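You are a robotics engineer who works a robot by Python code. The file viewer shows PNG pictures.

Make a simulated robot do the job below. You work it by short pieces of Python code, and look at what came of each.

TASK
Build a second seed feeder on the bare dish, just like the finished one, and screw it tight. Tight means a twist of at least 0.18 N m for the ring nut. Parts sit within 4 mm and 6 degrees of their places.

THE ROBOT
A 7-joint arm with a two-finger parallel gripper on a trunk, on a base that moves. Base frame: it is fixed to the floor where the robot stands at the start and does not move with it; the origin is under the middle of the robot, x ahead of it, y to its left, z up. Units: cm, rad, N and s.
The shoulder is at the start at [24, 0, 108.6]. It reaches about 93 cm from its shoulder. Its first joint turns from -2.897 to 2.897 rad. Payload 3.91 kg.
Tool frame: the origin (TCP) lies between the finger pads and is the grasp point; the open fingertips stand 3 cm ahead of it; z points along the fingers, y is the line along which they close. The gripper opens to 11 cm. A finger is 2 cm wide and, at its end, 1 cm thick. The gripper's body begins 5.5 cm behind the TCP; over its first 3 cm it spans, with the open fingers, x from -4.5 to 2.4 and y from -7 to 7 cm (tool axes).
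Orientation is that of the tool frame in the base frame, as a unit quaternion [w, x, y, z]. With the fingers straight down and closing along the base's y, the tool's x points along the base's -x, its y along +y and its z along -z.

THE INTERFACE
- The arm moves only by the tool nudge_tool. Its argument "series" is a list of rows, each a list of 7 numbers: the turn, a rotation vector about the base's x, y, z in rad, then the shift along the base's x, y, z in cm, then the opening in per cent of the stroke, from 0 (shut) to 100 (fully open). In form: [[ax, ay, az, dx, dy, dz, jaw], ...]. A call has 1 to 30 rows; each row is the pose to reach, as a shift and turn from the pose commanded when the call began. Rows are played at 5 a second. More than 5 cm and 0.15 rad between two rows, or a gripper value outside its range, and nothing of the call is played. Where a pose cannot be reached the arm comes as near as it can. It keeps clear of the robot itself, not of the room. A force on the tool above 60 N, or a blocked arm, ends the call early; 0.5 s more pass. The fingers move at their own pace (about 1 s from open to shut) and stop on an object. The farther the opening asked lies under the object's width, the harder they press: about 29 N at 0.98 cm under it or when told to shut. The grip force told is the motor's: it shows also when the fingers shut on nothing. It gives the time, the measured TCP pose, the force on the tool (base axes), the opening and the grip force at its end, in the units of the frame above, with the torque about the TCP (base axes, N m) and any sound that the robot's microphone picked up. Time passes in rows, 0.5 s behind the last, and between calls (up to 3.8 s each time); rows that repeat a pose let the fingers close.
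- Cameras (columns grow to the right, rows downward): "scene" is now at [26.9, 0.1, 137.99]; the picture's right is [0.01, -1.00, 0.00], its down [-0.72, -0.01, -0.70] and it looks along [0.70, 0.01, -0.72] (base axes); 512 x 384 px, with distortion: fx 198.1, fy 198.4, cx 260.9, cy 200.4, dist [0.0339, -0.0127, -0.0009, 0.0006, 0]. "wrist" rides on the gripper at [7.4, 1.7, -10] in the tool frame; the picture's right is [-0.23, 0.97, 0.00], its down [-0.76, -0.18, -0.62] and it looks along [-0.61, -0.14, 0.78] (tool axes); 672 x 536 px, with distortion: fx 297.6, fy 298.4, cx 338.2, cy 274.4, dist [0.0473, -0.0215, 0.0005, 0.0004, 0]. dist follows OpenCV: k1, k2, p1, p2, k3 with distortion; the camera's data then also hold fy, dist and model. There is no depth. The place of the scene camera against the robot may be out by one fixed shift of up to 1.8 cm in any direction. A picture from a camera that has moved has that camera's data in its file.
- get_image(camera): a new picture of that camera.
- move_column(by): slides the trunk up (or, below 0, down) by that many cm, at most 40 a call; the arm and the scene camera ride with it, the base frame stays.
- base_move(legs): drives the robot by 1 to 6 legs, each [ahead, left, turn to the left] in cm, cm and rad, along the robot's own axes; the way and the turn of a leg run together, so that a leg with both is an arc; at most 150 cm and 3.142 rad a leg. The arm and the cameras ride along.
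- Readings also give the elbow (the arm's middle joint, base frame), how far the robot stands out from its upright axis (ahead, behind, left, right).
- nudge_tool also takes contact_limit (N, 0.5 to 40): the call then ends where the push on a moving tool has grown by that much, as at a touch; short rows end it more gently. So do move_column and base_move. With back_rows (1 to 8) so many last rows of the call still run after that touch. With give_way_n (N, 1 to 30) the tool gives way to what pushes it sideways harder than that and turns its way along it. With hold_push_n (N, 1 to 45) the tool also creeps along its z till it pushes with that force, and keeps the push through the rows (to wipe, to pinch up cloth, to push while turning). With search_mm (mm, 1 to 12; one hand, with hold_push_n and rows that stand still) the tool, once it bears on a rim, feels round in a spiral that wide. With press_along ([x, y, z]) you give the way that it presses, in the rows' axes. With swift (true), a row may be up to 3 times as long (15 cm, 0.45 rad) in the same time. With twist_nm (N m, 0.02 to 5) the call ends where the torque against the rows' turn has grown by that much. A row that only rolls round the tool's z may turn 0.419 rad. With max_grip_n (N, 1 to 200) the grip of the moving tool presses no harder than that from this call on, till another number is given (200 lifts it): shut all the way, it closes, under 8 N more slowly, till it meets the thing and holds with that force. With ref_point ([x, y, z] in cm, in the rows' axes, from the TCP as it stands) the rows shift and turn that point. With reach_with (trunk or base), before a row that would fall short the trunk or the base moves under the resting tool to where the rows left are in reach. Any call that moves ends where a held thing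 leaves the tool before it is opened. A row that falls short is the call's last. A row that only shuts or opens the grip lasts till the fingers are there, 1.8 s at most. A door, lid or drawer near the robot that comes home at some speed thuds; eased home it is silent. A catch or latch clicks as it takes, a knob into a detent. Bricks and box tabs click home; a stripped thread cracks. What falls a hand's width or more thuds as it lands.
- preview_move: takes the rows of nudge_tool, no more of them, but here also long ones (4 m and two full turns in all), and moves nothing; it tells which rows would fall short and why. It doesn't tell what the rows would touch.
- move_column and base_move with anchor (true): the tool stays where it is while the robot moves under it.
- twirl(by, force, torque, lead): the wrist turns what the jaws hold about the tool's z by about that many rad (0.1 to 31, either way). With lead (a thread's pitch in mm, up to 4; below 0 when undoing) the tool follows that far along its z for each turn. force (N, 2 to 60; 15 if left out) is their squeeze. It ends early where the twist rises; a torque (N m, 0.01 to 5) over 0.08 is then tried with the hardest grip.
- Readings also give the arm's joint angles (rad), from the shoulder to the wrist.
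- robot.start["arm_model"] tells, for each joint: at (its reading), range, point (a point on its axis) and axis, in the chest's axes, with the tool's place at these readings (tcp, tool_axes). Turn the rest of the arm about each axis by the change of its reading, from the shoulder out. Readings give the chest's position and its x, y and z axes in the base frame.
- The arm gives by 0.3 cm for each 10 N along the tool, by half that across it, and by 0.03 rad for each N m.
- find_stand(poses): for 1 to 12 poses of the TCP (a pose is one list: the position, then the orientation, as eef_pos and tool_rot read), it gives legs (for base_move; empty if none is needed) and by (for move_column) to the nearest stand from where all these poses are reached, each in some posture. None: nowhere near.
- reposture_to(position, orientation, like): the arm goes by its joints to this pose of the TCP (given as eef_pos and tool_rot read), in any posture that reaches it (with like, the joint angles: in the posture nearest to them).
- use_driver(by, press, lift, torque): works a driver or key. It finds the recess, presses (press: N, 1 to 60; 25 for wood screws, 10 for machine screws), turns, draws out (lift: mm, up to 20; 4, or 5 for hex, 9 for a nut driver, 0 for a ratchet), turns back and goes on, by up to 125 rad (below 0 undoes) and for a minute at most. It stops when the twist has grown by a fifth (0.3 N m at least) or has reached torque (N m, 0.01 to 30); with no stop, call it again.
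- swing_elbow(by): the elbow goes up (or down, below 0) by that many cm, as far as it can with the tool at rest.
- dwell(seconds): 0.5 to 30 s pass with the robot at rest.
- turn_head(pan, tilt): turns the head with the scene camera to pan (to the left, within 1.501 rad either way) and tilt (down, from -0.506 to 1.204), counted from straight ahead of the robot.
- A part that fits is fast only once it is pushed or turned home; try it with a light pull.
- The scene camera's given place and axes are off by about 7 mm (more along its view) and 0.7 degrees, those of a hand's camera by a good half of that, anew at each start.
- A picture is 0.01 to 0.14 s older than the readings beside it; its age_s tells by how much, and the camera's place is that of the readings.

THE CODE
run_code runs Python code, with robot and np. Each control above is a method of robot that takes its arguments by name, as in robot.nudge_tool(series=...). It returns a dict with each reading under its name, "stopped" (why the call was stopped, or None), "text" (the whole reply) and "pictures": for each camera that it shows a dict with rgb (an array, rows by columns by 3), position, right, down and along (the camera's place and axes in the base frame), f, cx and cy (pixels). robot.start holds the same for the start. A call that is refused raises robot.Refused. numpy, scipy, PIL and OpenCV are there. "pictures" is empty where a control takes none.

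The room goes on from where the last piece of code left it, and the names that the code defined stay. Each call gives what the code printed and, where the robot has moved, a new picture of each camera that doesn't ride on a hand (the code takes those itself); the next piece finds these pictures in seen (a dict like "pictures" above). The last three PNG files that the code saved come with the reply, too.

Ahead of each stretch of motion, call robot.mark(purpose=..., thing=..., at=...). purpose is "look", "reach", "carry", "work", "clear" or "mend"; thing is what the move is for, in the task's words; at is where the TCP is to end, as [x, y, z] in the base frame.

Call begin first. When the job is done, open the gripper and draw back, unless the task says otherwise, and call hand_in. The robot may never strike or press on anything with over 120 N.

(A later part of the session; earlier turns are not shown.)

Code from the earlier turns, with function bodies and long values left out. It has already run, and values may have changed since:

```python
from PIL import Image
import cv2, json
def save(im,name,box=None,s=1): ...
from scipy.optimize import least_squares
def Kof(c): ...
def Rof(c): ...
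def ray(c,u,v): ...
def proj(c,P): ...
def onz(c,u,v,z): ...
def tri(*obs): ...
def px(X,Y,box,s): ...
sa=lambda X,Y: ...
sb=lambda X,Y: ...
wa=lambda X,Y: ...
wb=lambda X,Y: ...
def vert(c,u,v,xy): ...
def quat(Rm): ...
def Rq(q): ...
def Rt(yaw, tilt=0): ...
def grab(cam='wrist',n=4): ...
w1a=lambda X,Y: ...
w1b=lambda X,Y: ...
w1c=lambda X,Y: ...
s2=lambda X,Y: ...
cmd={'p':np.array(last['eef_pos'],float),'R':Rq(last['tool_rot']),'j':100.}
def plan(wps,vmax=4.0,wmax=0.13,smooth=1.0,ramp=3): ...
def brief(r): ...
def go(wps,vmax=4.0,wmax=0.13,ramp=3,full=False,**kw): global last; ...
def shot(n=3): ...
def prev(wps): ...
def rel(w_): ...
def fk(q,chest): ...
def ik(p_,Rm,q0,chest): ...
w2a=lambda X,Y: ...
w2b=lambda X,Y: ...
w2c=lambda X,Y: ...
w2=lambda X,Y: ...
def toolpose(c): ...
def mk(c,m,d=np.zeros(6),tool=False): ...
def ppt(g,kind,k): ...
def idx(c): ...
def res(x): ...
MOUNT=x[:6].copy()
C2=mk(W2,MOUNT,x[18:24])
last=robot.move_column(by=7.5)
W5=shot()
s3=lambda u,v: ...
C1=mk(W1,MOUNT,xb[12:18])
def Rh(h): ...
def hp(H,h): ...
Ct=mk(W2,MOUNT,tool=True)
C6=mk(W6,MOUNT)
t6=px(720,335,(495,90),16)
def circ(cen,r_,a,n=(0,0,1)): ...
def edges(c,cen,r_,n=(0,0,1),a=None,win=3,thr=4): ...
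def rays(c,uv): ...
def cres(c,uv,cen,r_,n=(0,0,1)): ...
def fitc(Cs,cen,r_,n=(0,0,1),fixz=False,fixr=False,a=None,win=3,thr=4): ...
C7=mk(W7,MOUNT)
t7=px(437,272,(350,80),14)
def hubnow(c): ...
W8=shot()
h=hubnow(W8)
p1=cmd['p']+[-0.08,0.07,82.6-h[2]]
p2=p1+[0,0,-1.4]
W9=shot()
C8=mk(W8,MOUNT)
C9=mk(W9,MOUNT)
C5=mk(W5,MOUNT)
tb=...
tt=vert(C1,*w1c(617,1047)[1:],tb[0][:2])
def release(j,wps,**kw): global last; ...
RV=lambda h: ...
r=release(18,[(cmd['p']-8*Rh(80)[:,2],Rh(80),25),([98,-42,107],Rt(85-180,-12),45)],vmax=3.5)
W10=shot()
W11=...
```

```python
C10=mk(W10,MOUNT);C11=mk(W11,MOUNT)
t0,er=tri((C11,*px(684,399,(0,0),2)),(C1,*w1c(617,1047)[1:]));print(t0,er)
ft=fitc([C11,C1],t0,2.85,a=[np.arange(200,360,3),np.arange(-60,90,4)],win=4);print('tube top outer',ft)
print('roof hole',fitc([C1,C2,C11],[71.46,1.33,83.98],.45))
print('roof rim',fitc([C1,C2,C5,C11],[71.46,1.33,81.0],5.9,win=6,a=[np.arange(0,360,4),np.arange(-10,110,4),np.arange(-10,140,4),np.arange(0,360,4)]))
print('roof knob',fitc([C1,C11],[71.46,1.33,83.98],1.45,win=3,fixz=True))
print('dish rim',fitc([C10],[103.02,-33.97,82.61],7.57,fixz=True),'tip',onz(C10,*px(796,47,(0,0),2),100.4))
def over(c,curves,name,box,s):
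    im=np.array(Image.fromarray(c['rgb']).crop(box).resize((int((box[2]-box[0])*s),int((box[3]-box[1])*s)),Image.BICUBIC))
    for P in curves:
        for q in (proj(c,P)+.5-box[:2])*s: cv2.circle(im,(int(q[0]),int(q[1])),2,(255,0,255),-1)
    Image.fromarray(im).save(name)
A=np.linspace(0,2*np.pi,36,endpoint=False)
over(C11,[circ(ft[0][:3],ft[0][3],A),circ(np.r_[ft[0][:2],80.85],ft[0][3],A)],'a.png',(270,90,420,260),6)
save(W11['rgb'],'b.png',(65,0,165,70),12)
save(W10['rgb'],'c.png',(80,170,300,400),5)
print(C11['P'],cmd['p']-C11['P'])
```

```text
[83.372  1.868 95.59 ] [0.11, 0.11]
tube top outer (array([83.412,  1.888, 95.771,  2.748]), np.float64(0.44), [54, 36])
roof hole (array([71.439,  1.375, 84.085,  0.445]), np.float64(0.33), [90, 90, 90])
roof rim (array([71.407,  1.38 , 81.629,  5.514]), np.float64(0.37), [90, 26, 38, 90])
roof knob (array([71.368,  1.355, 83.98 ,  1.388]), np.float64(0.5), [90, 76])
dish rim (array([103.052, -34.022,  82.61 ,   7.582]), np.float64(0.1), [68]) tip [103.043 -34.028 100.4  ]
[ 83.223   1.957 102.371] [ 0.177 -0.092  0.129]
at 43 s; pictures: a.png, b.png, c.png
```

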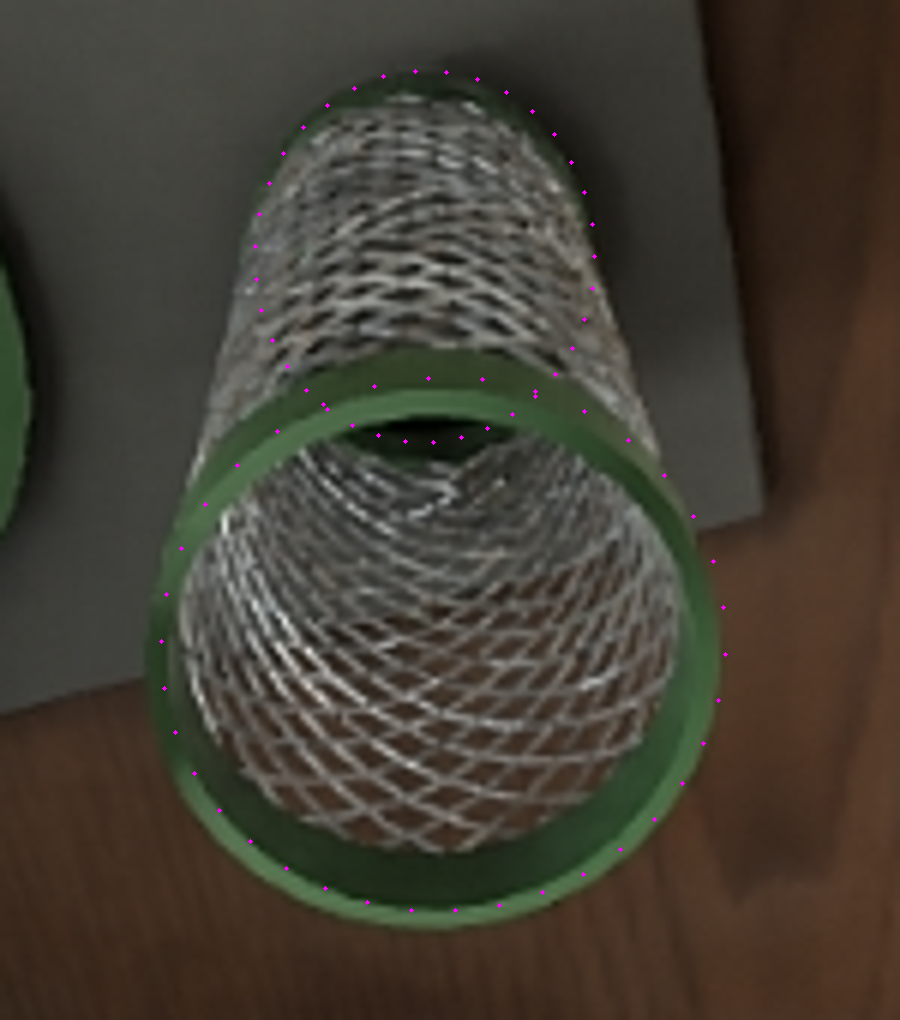

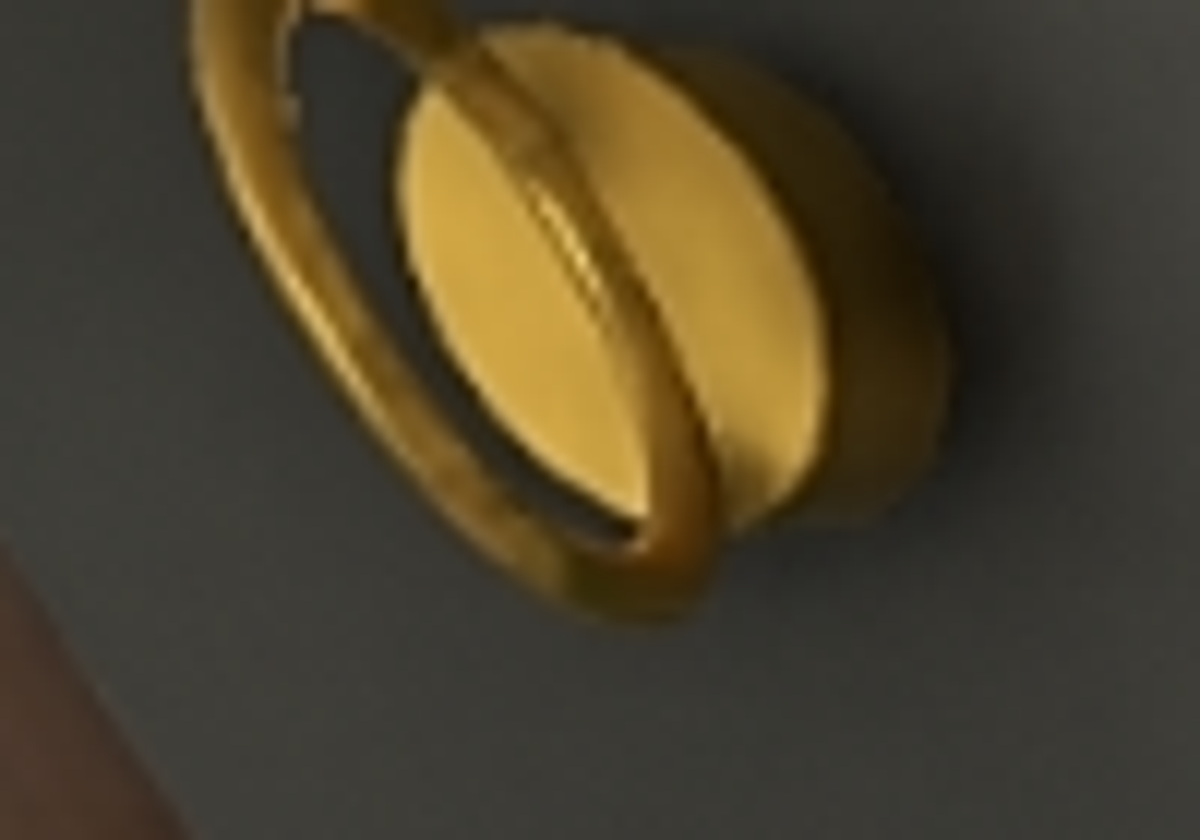

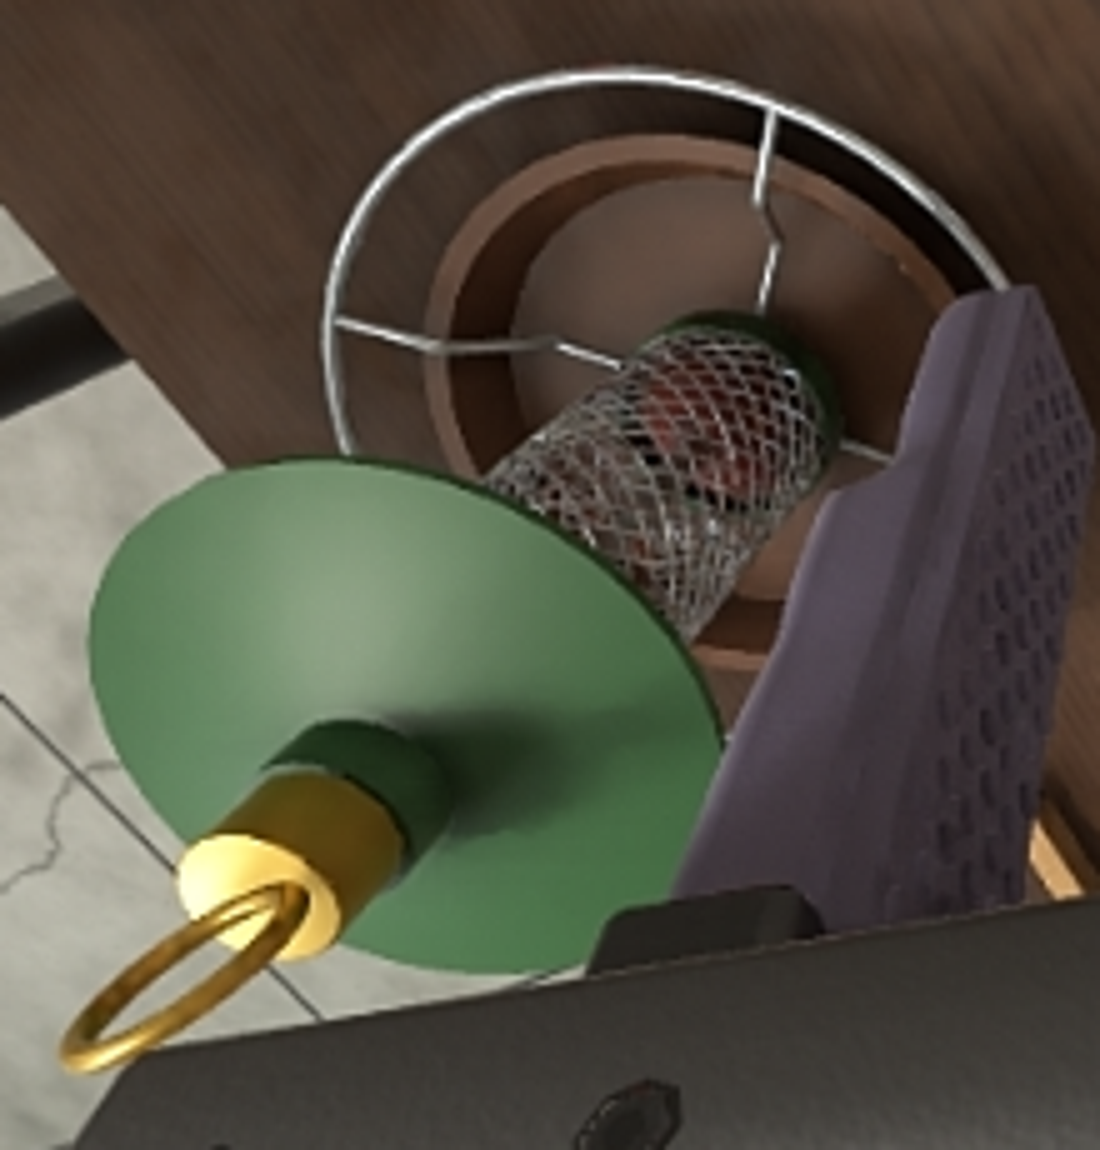

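```python
E11=np.array([px(X,Y,(270,90),6) for X,Y in [(145,660),(432,929),(720,645),(432,390)]]);E1=np.array([w1c(X,Y)[1:] for X,Y in [(741,1030),(605,1138),(494,1058)]])
s=least_squares(lambda x:np.r_[cres(C11,E11,x[:3],x[3]),cres(C1,E1,x[:3],x[3])],ft[0]);print(s.x,s.fun)
TB=s.x.copy()
assert np.linalg.norm(TB[:3]-[83.35,1.85,95.7])<.5
off=cmd['p']-C11['P']
GT=np.r_[TB[:2],TB[2]+3-2.6]
robot.mark(purpose='reach',thing='mesh tube',at=GT.round(1).tolist())
r=go([(GT+off,RV(100),68)],vmax=1.6,ramp=3)
W12=shot();print(toolpose(W12)[0])
if not r['stopped']:
    last=robot.nudge_tool(series=[[0,0,0,0,0,0,0]]*2,max_grip_n=14); cmd['j']=0; brief(last)
    W13=shot(); save(W13['rgb'],'a.png',None,2)
```

```text
[83.297  1.734 95.771  2.804] [ 0.152  0.11   0.215  0.026 -0.395 -0.152 -0.434]
stop: None | t 44.3 pos [83.46, 1.5, 96.21] rot [-0.001, 0.642, 0.766, 0.0] F [0.2, -1.1, 0.1] M [-0.05, -0.01, -0.01] w 7.53 g 0.1
[83.498  1.491 96.194]
stop: None | t 45.9 pos [83.46, 1.49, 96.21] rot [-0.001, 0.642, 0.766, 0.0] F [-0.3, -0.3, -0.2] M [0.04, -0.06, -0.01] w 5.57 g 14.1
at 46 s; pictures: scene, a.png
```

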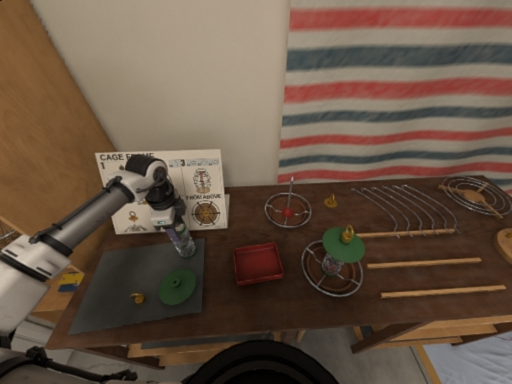

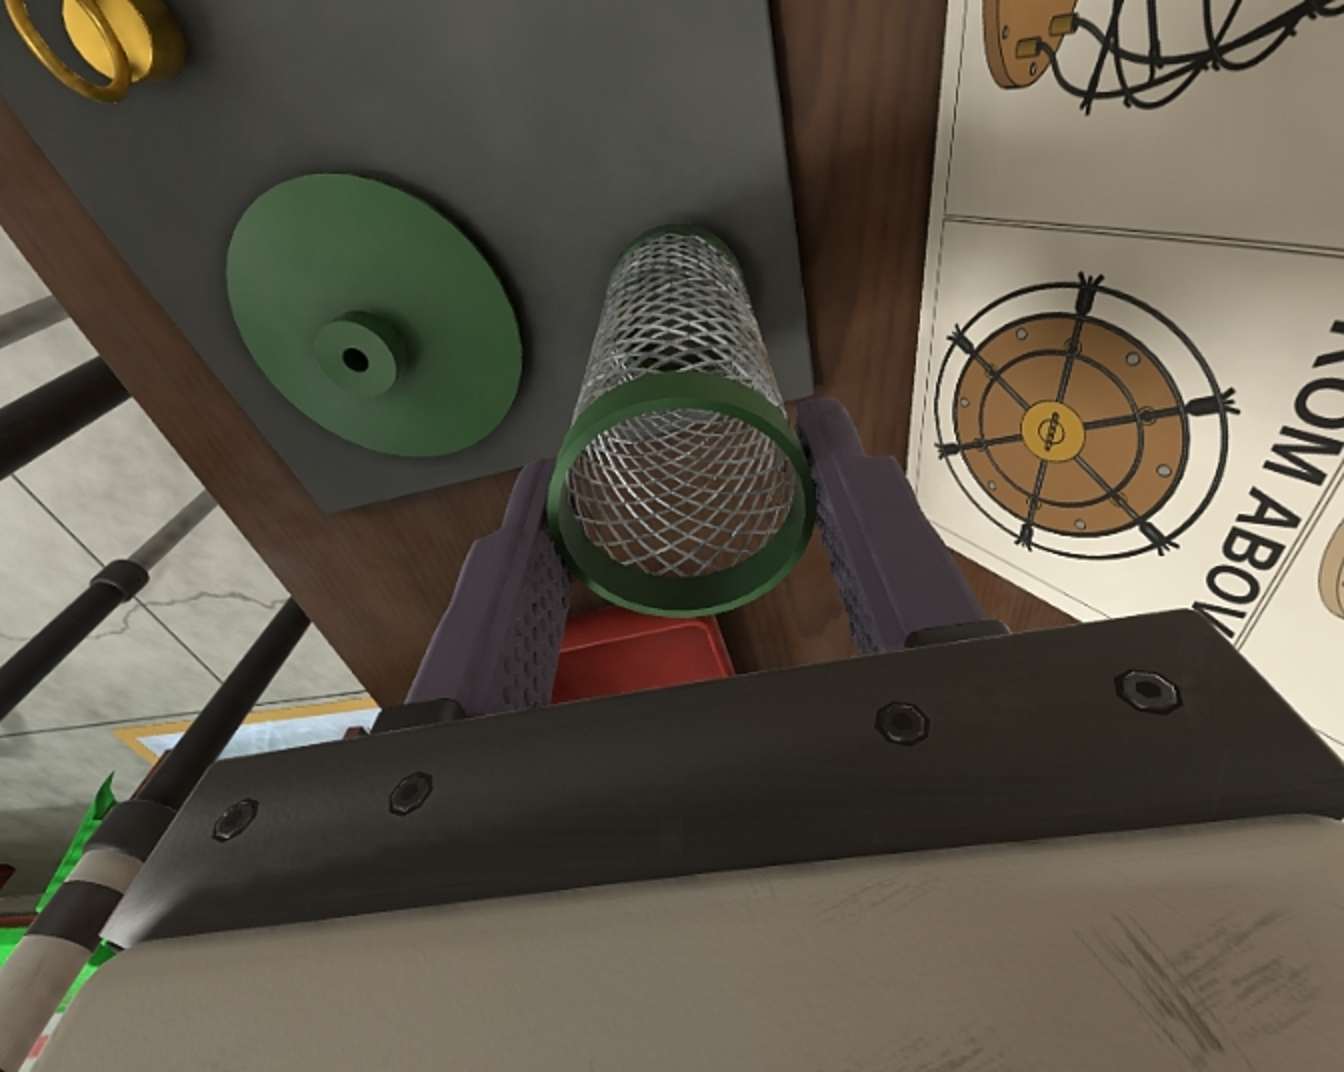

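```python
C13=mk(W13,MOUNT)
f13=fitc([C13],TB[:3],2.8,fixz=True,fixr=True,a=[np.arange(200,360,3)],win=4);print(f13)
TT=C13['RR'].T@(f13[0][:3]-C13['P']);print('tube top in tool',TT)
ROD=np.array([103.03,-34.02]); off=np.array([.03,.1,.15])
def tubep(zb,h=100): return np.r_[ROD,zb+14.92]-RV(h)@TT+off
wps=[(cmd['p']+[0,0,9],RV(100),0),(tubep(102.8)+[-4,7,0],RV(100),0),(tubep(102.3),RV(100),0,3)]
pv=robot.preview_move(series=plan(wps,vmax=4,ramp=4)+[rel((tubep(81.2),RV(100),0))])['text'];print(pv)
if pv.startswith('every'):
    robot.mark(purpose='carry',thing='mesh tube over the rod onto the perch',at=tubep(81.3).round(1).tolist())
    go(wps,vmax=4,ramp=4,full=True)
    W14=shot(); save(W14['rgb'],'a.png',(220,30,470,330),4)
```

```text
(array([83.273,  1.807, 95.771,  2.8  ]), np.float64(0.5), [52])
tube top in tool [ 0.354 -0.162  0.424]
every row is in reach
clock: 49.7
eef_pos: [103.21, -34.34, 117.7]
tool_rot: [0.0, 0.641, 0.767, 0.001]
contact_force: [0.6, -0.4, -0.7]
moment: [-0.02, 0.02, -0.03]
width: 5.57
grasp_force: 14.2
joint angles: [-0.513, 1.925, 1.443, 1.227, -1.868, -1.803, 0.623]
elbow: [75.92, -12.34, 128.75]
joints allow a turn about the tool's z of: [2.269, -3.665]
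trunk travel left (down, up): [-67.6, 0.7]
robot x, y, heading: [20.96, -25.98, 0.002]
stands out: [88.3, 34.0, 34.0, 34.0]
chest position: [34.96, -25.98, 116.11]
chest axes: [[1.0, 0.0, -0.0001], [0.0, 1.0, 0.0001], [0.0001, -0.0001, 1.0]]
head pan, tilt: [0.052, 0.799]
at 50 s; pictures: scene, a.png
```

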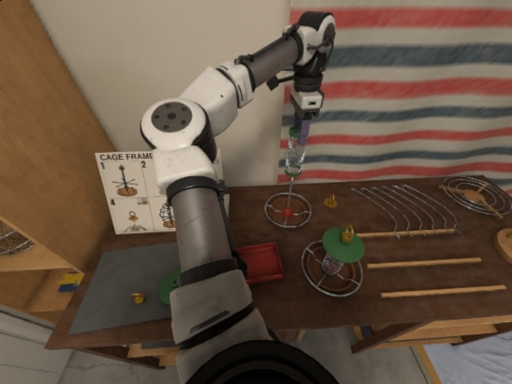

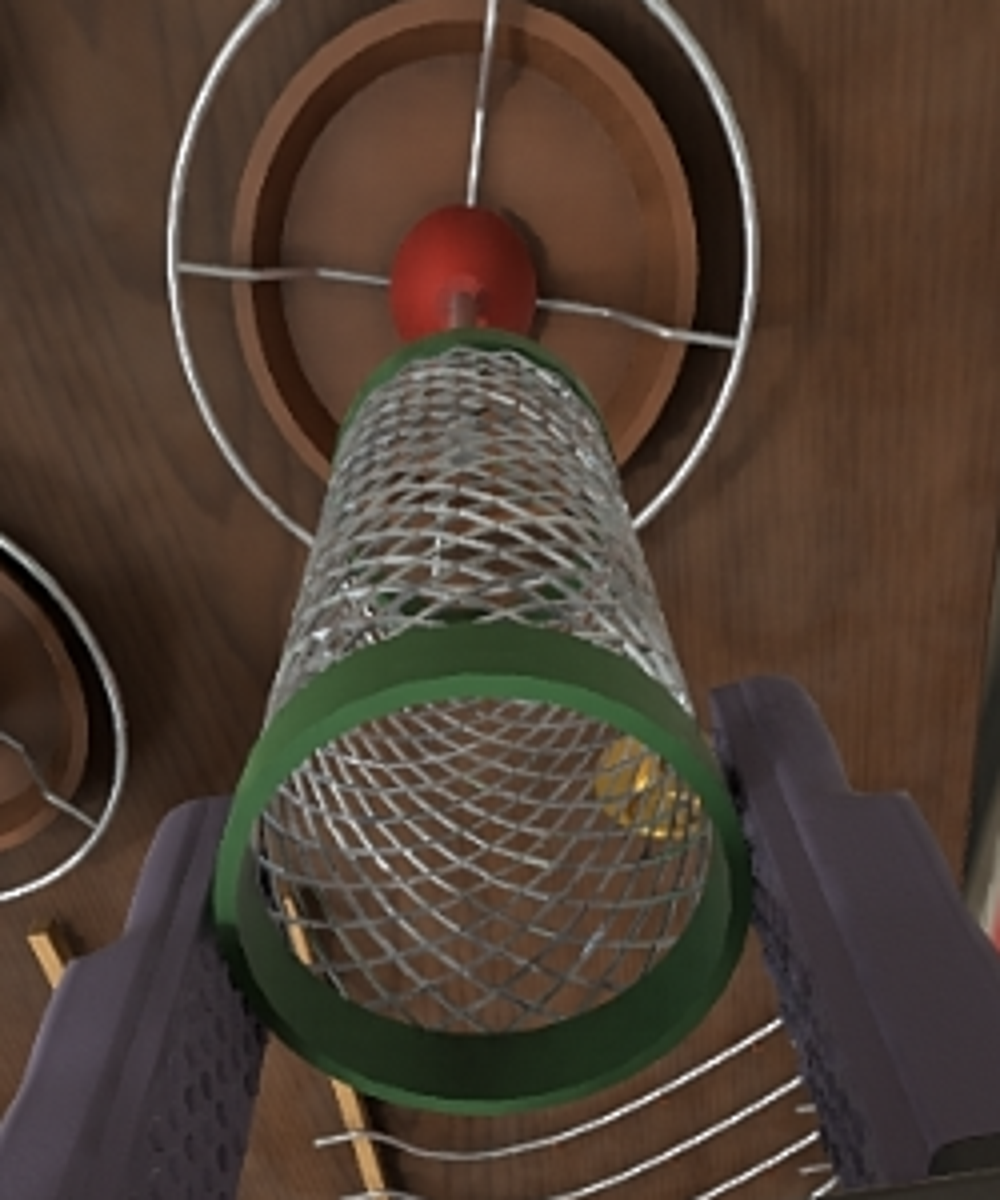

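```python
C14=mk(W14,MOUNT);T14=C14['P']+C14['RR']@TT
def mfit(c,pts,box,s_,z,r_,xy):
    E=np.array([px(X,Y,box,s_) for X,Y in pts]);s=least_squares(lambda x:cres(c,E,np.r_[x,z],r_),xy);return np.r_[s.x,z],s.fun
a,f=mfit(C14,[(216,900),(480,1113),(752,870),(480,673)],(220,30),4,T14[2],2.8,T14[:2]);print(a,f,C14['RR'].T@(a-C14['P']))
fb=fitc([C14],np.r_[a[:2],T14[2]-14.92],2.8,fixz=True,fixr=True,a=[np.arange(25,150,2)],win=3);print(fb)
print('dish',fitc([C14],[103.02,-33.97,82.61],7.57,fixz=True),'cone',fitc([C14],[103.02,-33.97,81.2],2.5,fixz=True,a=[np.arange(-30,200,3)]))
over(C14,[circ(a,2.8,A),circ(fb[0][:3],2.8,A)],'a.png',(260,70,420,320),5)
print(C14['P'],cmd['p']-C14['P'])
```

```text
[103.276 -34.09  117.233] [ 0.039 -0.154  0.034 -0.128] [ 0.17  -0.013  0.424]
(array([103.189, -34.348, 102.313,   2.8  ]), np.float64(0.28), [61])
dish (array([103.032, -33.901,  82.61 ,   7.58 ]), np.float64(0.09), [86]) cone (array([102.978, -33.979,  81.2  ,   2.472]), np.float64(0.1), [77])
[103.319 -34.256 117.657] [-0.037  0.015  0.138]
at 50 s; pictures: a.png
```

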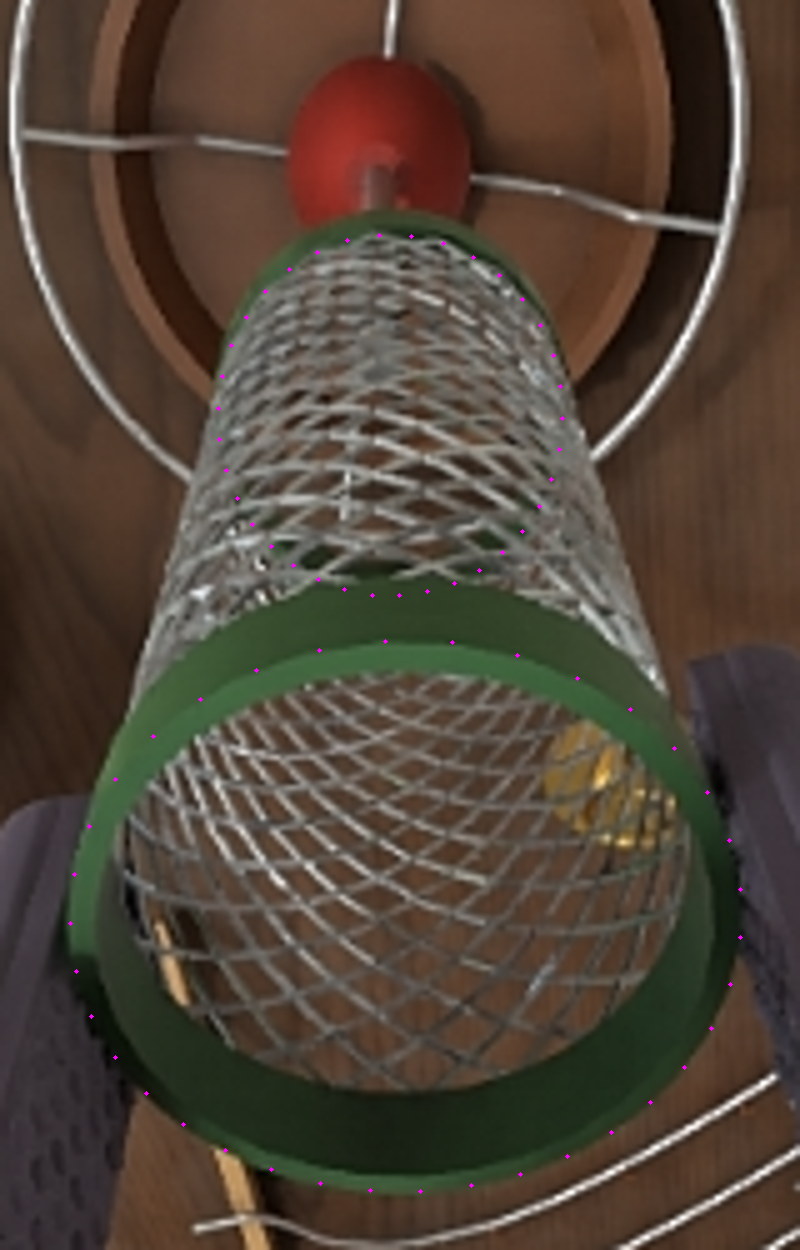

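```python
b,f=mfit(C14,[(385,211),(290,248),(490,245)],(260,70),5,T14[2]-14.92,2.8,a[:2]);print(b,f)
TT=C14['RR'].T@(a-C14['P']); TBt=C14['RR'].T@(b-C14['P'])
d=np.array([102.98,-34.0])-(a[:2]+2*b[:2])/3; print(d)
p0=cmd['p']+np.r_[d,0]
zb=lambda z:p0+[0,0,z-b[2]]
go([(zb(98),RV(100),0),(zb(84.3),RV(100),0)],vmax=2.0,ramp=3)
c=shot(1);P_,R_=toolpose(c);bb=P_+R_@TBt;print('bottom',bb,'top',P_+R_@TT)
d2=np.array([102.98,-34.0])-(2*bb[:2]+(P_+R_@TT)[:2])/3
p1=cmd['p']+np.r_[d2,82.2-bb[2]]
r=go([(p1,RV(100),0,.5),(p1+[0,0,-1.5],RV(100),0,.15)],ramp=2,contact_limit=3.5)
W15=shot();C15=mk(W15,MOUNT);print('bottom',C15['P']+C15['RR']@TBt,'top',C15['P']+C15['RR']@TT); save(W15['rgb'],'a.png',(160,0,520,340),3.5)
```

```text
[103.228 -34.048 102.313] [ 0.226 -0.142 -0.131]
[-0.264  0.062]
stop: None | t 52.5 pos [103.07, -34.18, 99.73] rot [0.0, 0.643, 0.766, 0.001] F [0.3, -0.5, -0.4] M [-0.03, 0.0, 0.01] w 5.57 g 13.9
bottom [103.    -33.929  84.365] top [103.036 -33.981  99.285]
clock: 55.8
eef_pos: [103.02, -34.15, 96.6]
tool_rot: [0.0, 0.643, 0.766, 0.001]
contact_force: [1.0, 0.4, 0.3]
moment: [-0.02, -0.01, -0.01]
width: 5.57
grasp_force: 14.1
joint angles: [-0.579, 1.658, 1.642, 1.45, -1.665, -1.511, 0.529]
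elbow: [76.96, -9.38, 119.18]
joints allow a turn about the tool's z of: [2.443, -3.491]
trunk travel left (down, up): [-67.5, 0.7]
robot x, y, heading: [20.96, -25.98, 0.002]
stands out: [87.9, 34.0, 34.0, 34.0]
chest position: [34.94, -25.97, 116.14]
chest axes: [[1.0, 0.0, 0.0], [0.0, 1.0, 0.0], [0.0, 0.0, 1.0]]
head pan, tilt: [0.052, 0.799]
stopped in row 14: the force on the tool changed by as much as was asked; the commanded pose now lies on the row's line, as far along as the tool got
bottom [102.917 -33.961  81.223] top [102.953 -34.004  96.143]
at 56 s; pictures: scene, a.png
```

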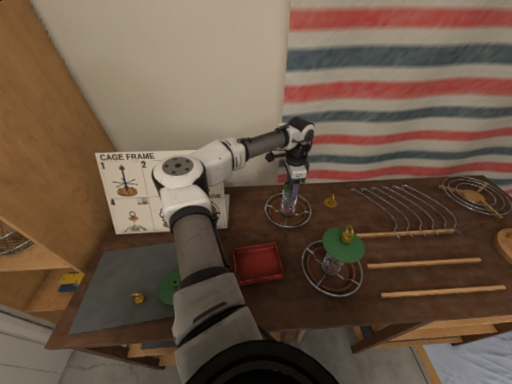

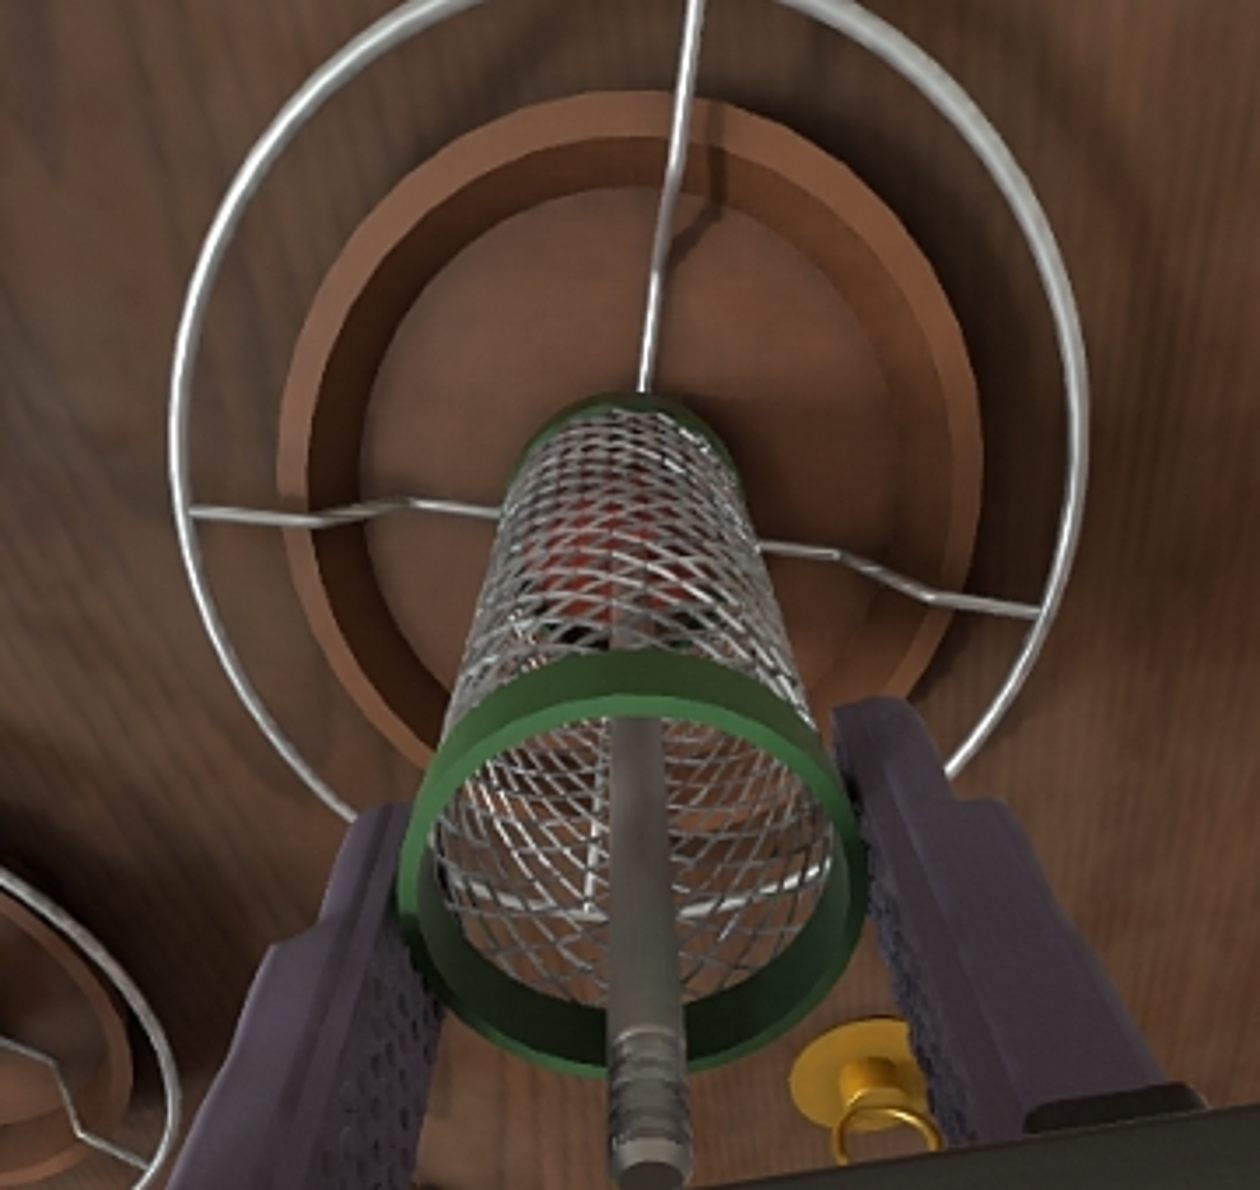

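```python
cmd.update(p=np.r_[p1[:2],C15['P'][2]+.05],R=RV(100))
robot.mark(purpose='clear',thing='mesh tube',at=[103,-34.2,106])
r=release(70,[(cmd['p']+[0,0,4],RV(100),70),(cmd['p']+[-.5,.8,9.5],RV(100),70)],vmax=3.2,ramp=2)
W16=shot(); save(W16['rgb'],'a.png',(160,0,520,340),3.5)
if not r['stopped']:
    robot.mark(purpose='reach',thing='green roof',at=[71.4,1.4,86.1])
    wps=[([74,-1.5,97],RV(100),48),([71.5,1.45,90.5],RV(100),48,3)]
    pv=robot.preview_move(series=plan(wps,vmax=4.5))['text'];print(pv)
    if pv.startswith('every'):
        go(wps,vmax=4.5,full=True)
        W17=shot(); save(W17['rgb'],'b.png',None,2)
```

```text
clock: 57.7
eef_pos: [102.28, -33.43, 106.05]
tool_rot: [0.0, 0.641, 0.767, 0.001]
contact_force: [-0.1, -0.3, -0.2]
moment: [0.02, -0.03, 0.0]
width: 7.65
grasp_force: 0.0
joint angles: [-0.602, 1.782, 1.536, 1.436, -1.773, -1.632, 0.55]
elbow: [76.07, -8.86, 123.65]
joints allow a turn about the tool's z of: [2.443, -3.665]
trunk travel left (down, up): [-67.5, 0.7]
robot x, y, heading: [20.96, -25.98, 0.002]
stands out: [87.4, 34.0, 34.0, 34.0]
chest position: [34.94, -25.97, 116.09]
chest axes: [[1.0, 0.0, 0.0], [0.0, 1.0, 0.0], [0.0, 0.0, 1.0]]
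head pan, tilt: [0.052, 0.799]
every row is in reach
clock: 61.1
eef_pos: [71.3, 1.39, 90.32]
tool_rot: [0.0, 0.642, 0.766, 0.0]
contact_force: [0.0, -0.3, -0.1]
moment: [-0.01, -0.01, 0.03]
width: 5.29
grasp_force: 0.1
joint angles: [-1.908, 1.564, 1.717, 2.218, -1.477, -1.457, 1.079]
elbow: [36.44, 9.12, 115.08]
joints allow a turn about the tool's z of: [1.92, -4.189]
trunk travel left (down, up): [-67.5, 0.7]
robot x, y, heading: [20.96, -25.98, 0.002]
stands out: [56.4, 34.0, 41.3, 34.0]
chest position: [34.94, -25.96, 116.11]
chest axes: [[1.0, 0.0, 0.0], [0.0, 1.0, 0.0], [0.0, 0.0, 1.0]]
head pan, tilt: [0.052, 0.799]
at 61 s; pictures: scene, a.png, b.png
```

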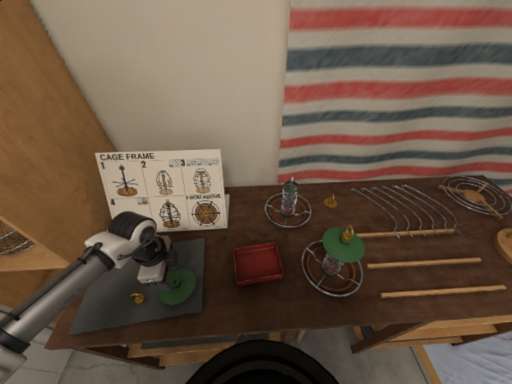

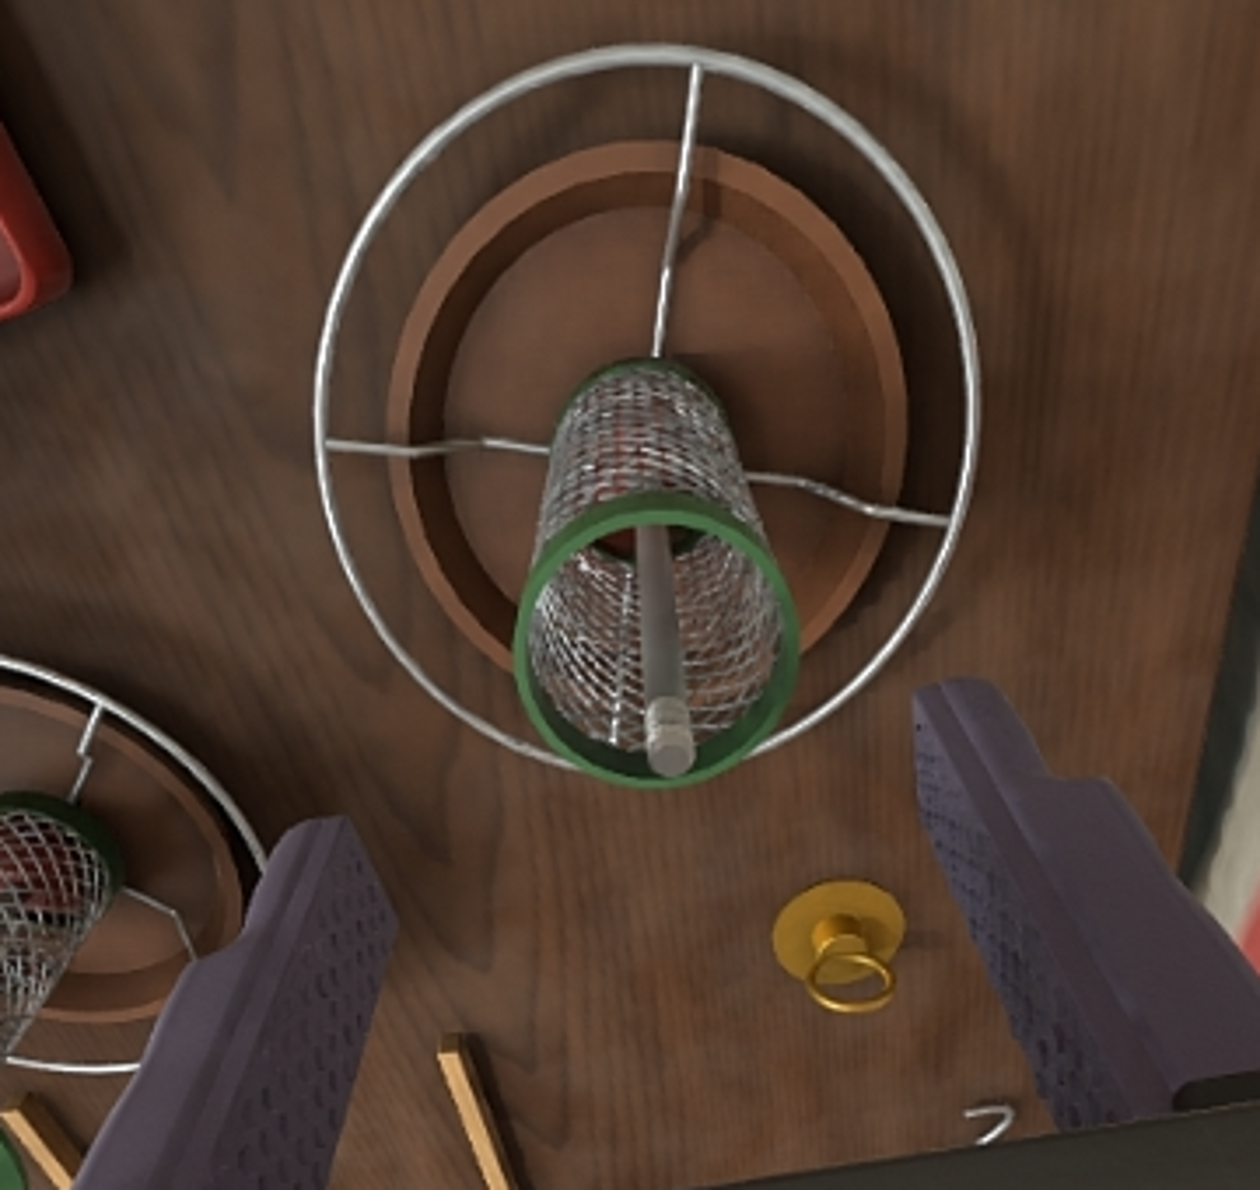

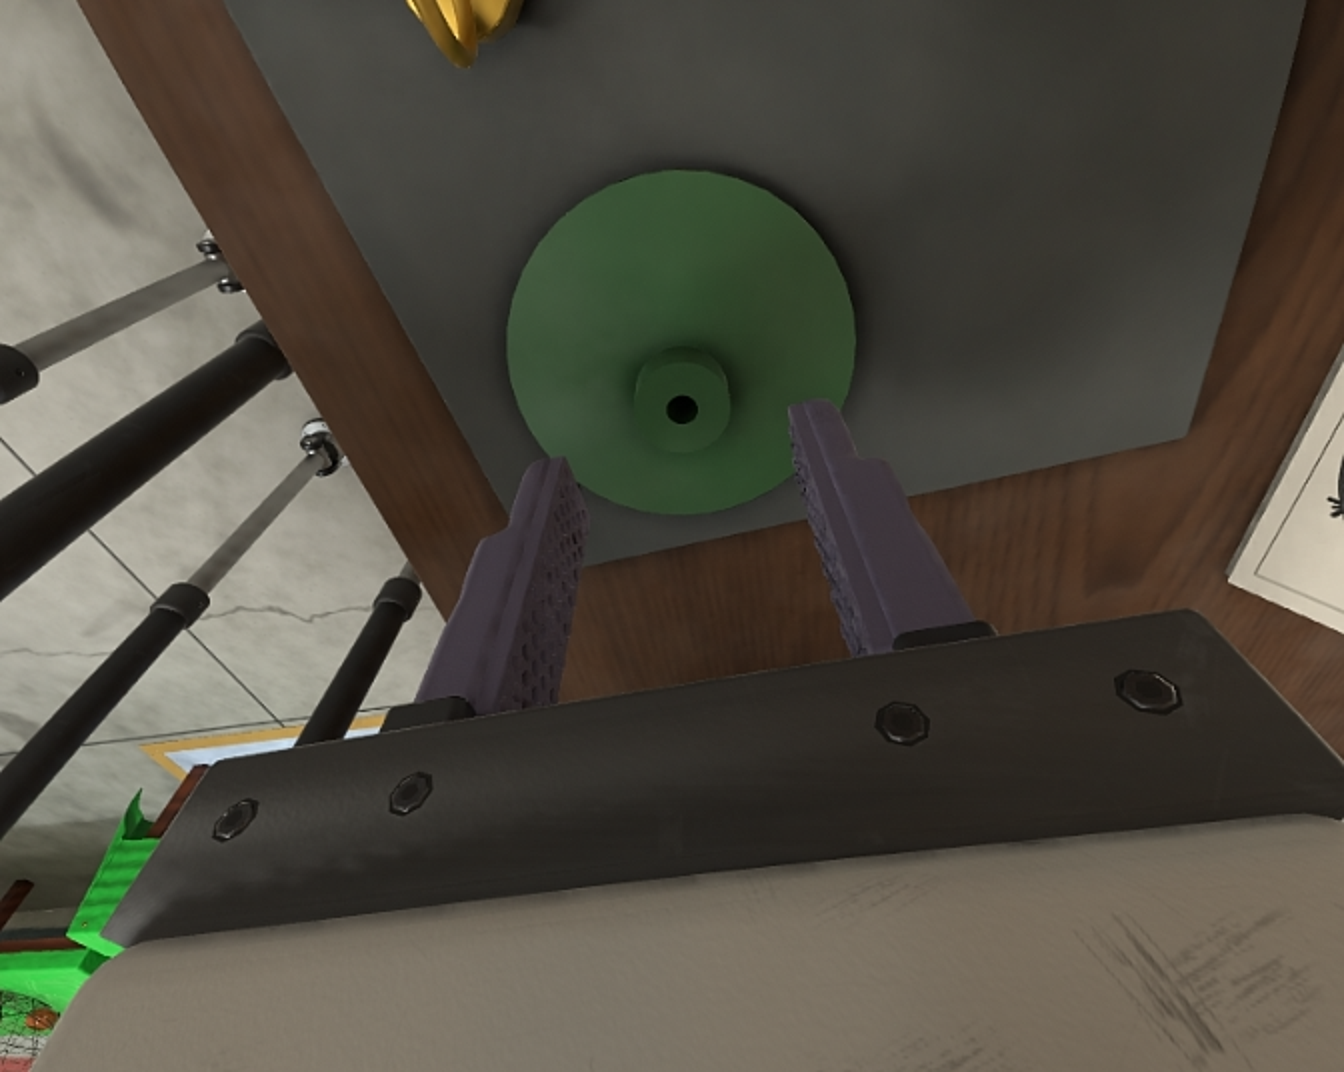

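```python
C16=mk(W16,MOUNT);C17=mk(W17,MOUNT);C12=mk(W12,MOUNT)
fh=fitc([C1,C2,C11,C12,C17],[71.44,1.37,84.05],.45);print('hole',fh)
print('hole same heading',fitc([C11,C12,C17],[71.44,1.37,84.05],.45))
h17=fitc([C17],fh[0][:3],.45,fixz=True);print(h17)
print('rim',fitc([C11,C12,C17],[71.44,1.37,81.5],5.5,win=4),fitc([C17],[71.44,1.37,81.5],5.5,win=4,fixz=True))
im=np.clip(W17['rgb'].astype(float)*2,0,255).astype(np.uint8);cc=dict(C17);cc['rgb']=im
over(cc,[circ(h17[0][:3],1.4,A),circ(h17[0][:3]-[0,0,1.2],1.4,A[2:18])],'a.png',(300,160,385,240),12)
print('tube top',mfit(C16,[(514,655),(657,789),(801,650),(657,511)],(160,0),3.5,96.14,2.8,ROD))
t16=px(672,752,(160,0),3.5)
print('rod tip',onz(C16,*t16,100.4),tri((C16,*t16),(C7,*t7),(C6,*t6),(C10,*px(796,47,(0,0),2))))
print('dish',fitc([C16],[103.02,-33.97,82.61],7.57,fixz=True))
print(C17['P'],cmd['p']-C17['P'])
save(W16['rgb'],'b.png',(295,130,400,235),10)
```

```text
hole (array([71.43 ,  1.328, 84.059,  0.445]), np.float64(0.3), [90, 90, 89, 90, 90])
hole same heading (array([71.415,  1.307, 84.037,  0.447]), np.float64(0.3), [88, 90, 90])
(array([71.419,  1.322, 84.059,  0.449]), np.float64(0.1), [90])
rim (array([71.415,  1.335, 81.525,  5.52 ]), np.float64(0.29), [88, 90, 83]) (array([71.418,  1.329, 81.5  ,  5.529]), np.float64(0.11), [83])
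tube top (array([102.83 , -34.055,  96.14 ]), array([ 0.059, -0.122,  0.058, -0.11 ]))
rod tip [102.954 -33.801 100.4  ] (array([103.057, -33.992, 100.175]), [0.12, 0.03, 0.07, 0.02])
dish (array([102.922, -33.929,  82.61 ,   7.559]), np.float64(0.14), [86])
[71.406  1.438 90.391] [0.094 0.012 0.109]
at 61 s; pictures: a.png, b.png
```

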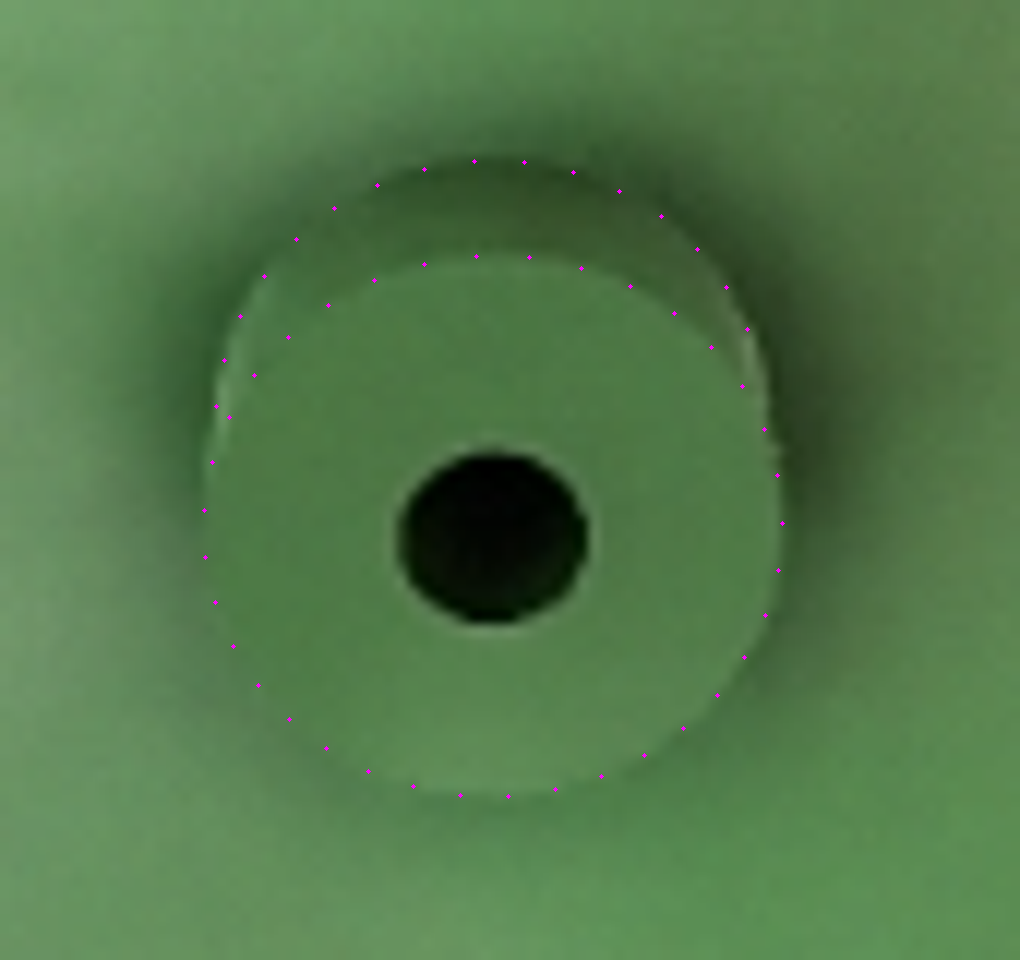

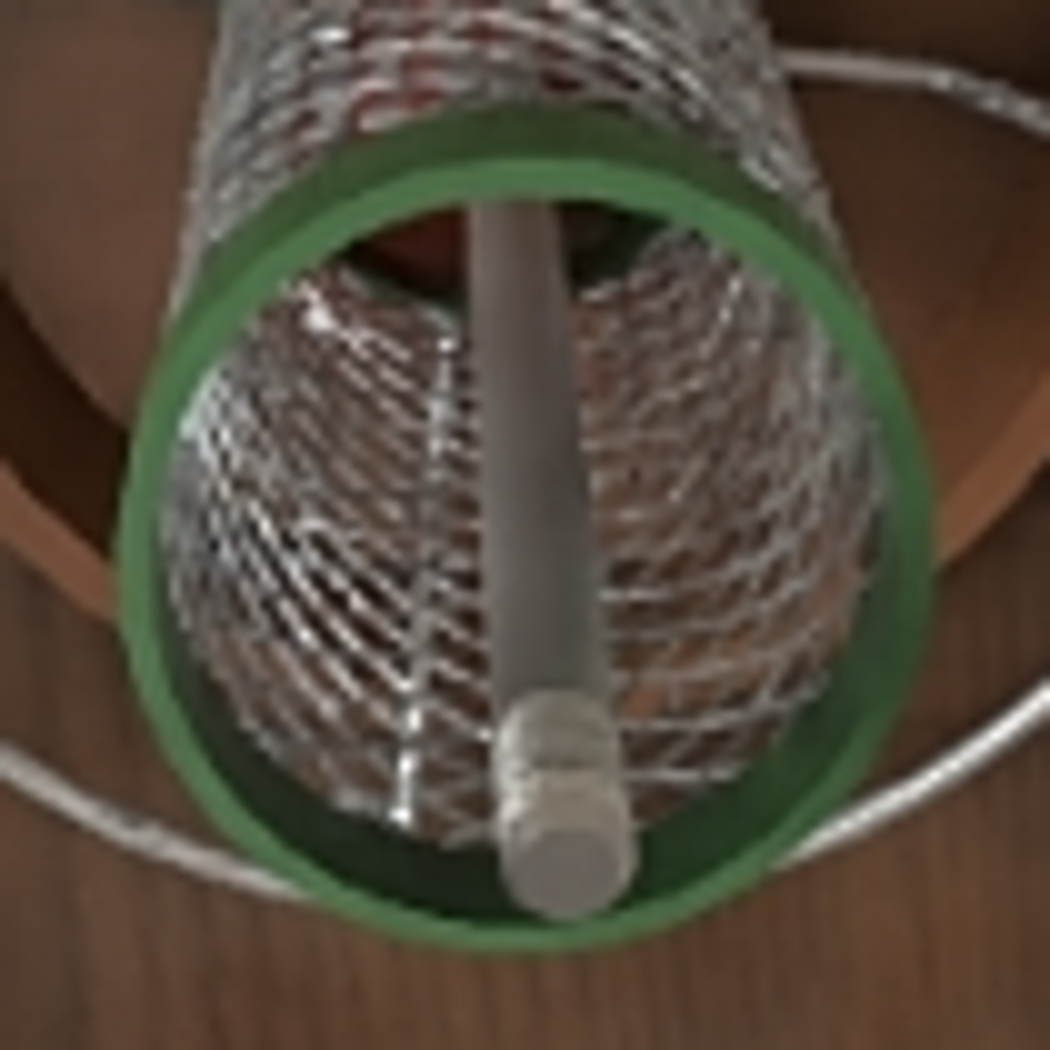

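```python
KN=np.array([71.419,1.322,84.05])
r=go([(KN+[0.02,0.08,1.95+.11],RV(100),40)],vmax=.9,ramp=2,contact_limit=6)
assert not r['stopped']
last=robot.nudge_tool(series=[[0,0,0,0,0,0,0]]*2,max_grip_n=22); cmd['j']=0; brief(last)
W18=shot();C18=mk(W18,MOUNT)
h18=fitc([C18],KN,.45,fixz=True,win=5);r18=fitc([C18],KN-[0,0,2.55],5.52,fixz=True,win=5,a=[np.arange(0,200,3)]);print(h18,r18,C18['P'])
KT=C18['RR'].T@(h18[0][:3]-C18['P']);RT_=C18['RR'].T@(r18[0][:3]-C18['P']);print(KT,RT_)
save(W18['rgb'],'a.png',(180,60,500,340),4)
def roofp(xy,zb): return np.r_[xy,zb+3.2]-RV(100)@KT+np.array([.03,.05,.13])
for xy,z in [((96,-31),102),((96.5,-33),101.5),((97,-30),102)]:
    print(xy,proj(Ct,RV(100).T@(np.r_[ROD,100.3]-roofp(xy,z))))
```

```text
stop: None | t 63.3 pos [71.51, 1.35, 86.03] rot [0.0, 0.642, 0.766, 0.0] F [-0.2, 0.5, 0.2] M [-0.01, 0.0, 0.02] w 4.38 g 0.1
stop: None | t 64.5 pos [71.5, 1.35, 86.02] rot [-0.001, 0.643, 0.766, -0.001] F [0.8, 0.2, -0.2] M [0.01, -0.01, -0.03] w 2.71 g 20.0
(array([71.447,  1.269, 84.05 ,  0.452]), np.float64(0.1), [90]) (array([71.445,  1.263, 81.5  ,  5.543]), np.float64(0.09), [67]) [71.461  1.382 86.026]
[-0.109 -0.031  1.976] [-0.114 -0.031  4.526]
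(96, -31) [[449.924 236.933]]
(96.5, -33) [[449.816 213.027]]
(97, -30) [[432.186 250.522]]
at 65 s; pictures: scene, a.png
```

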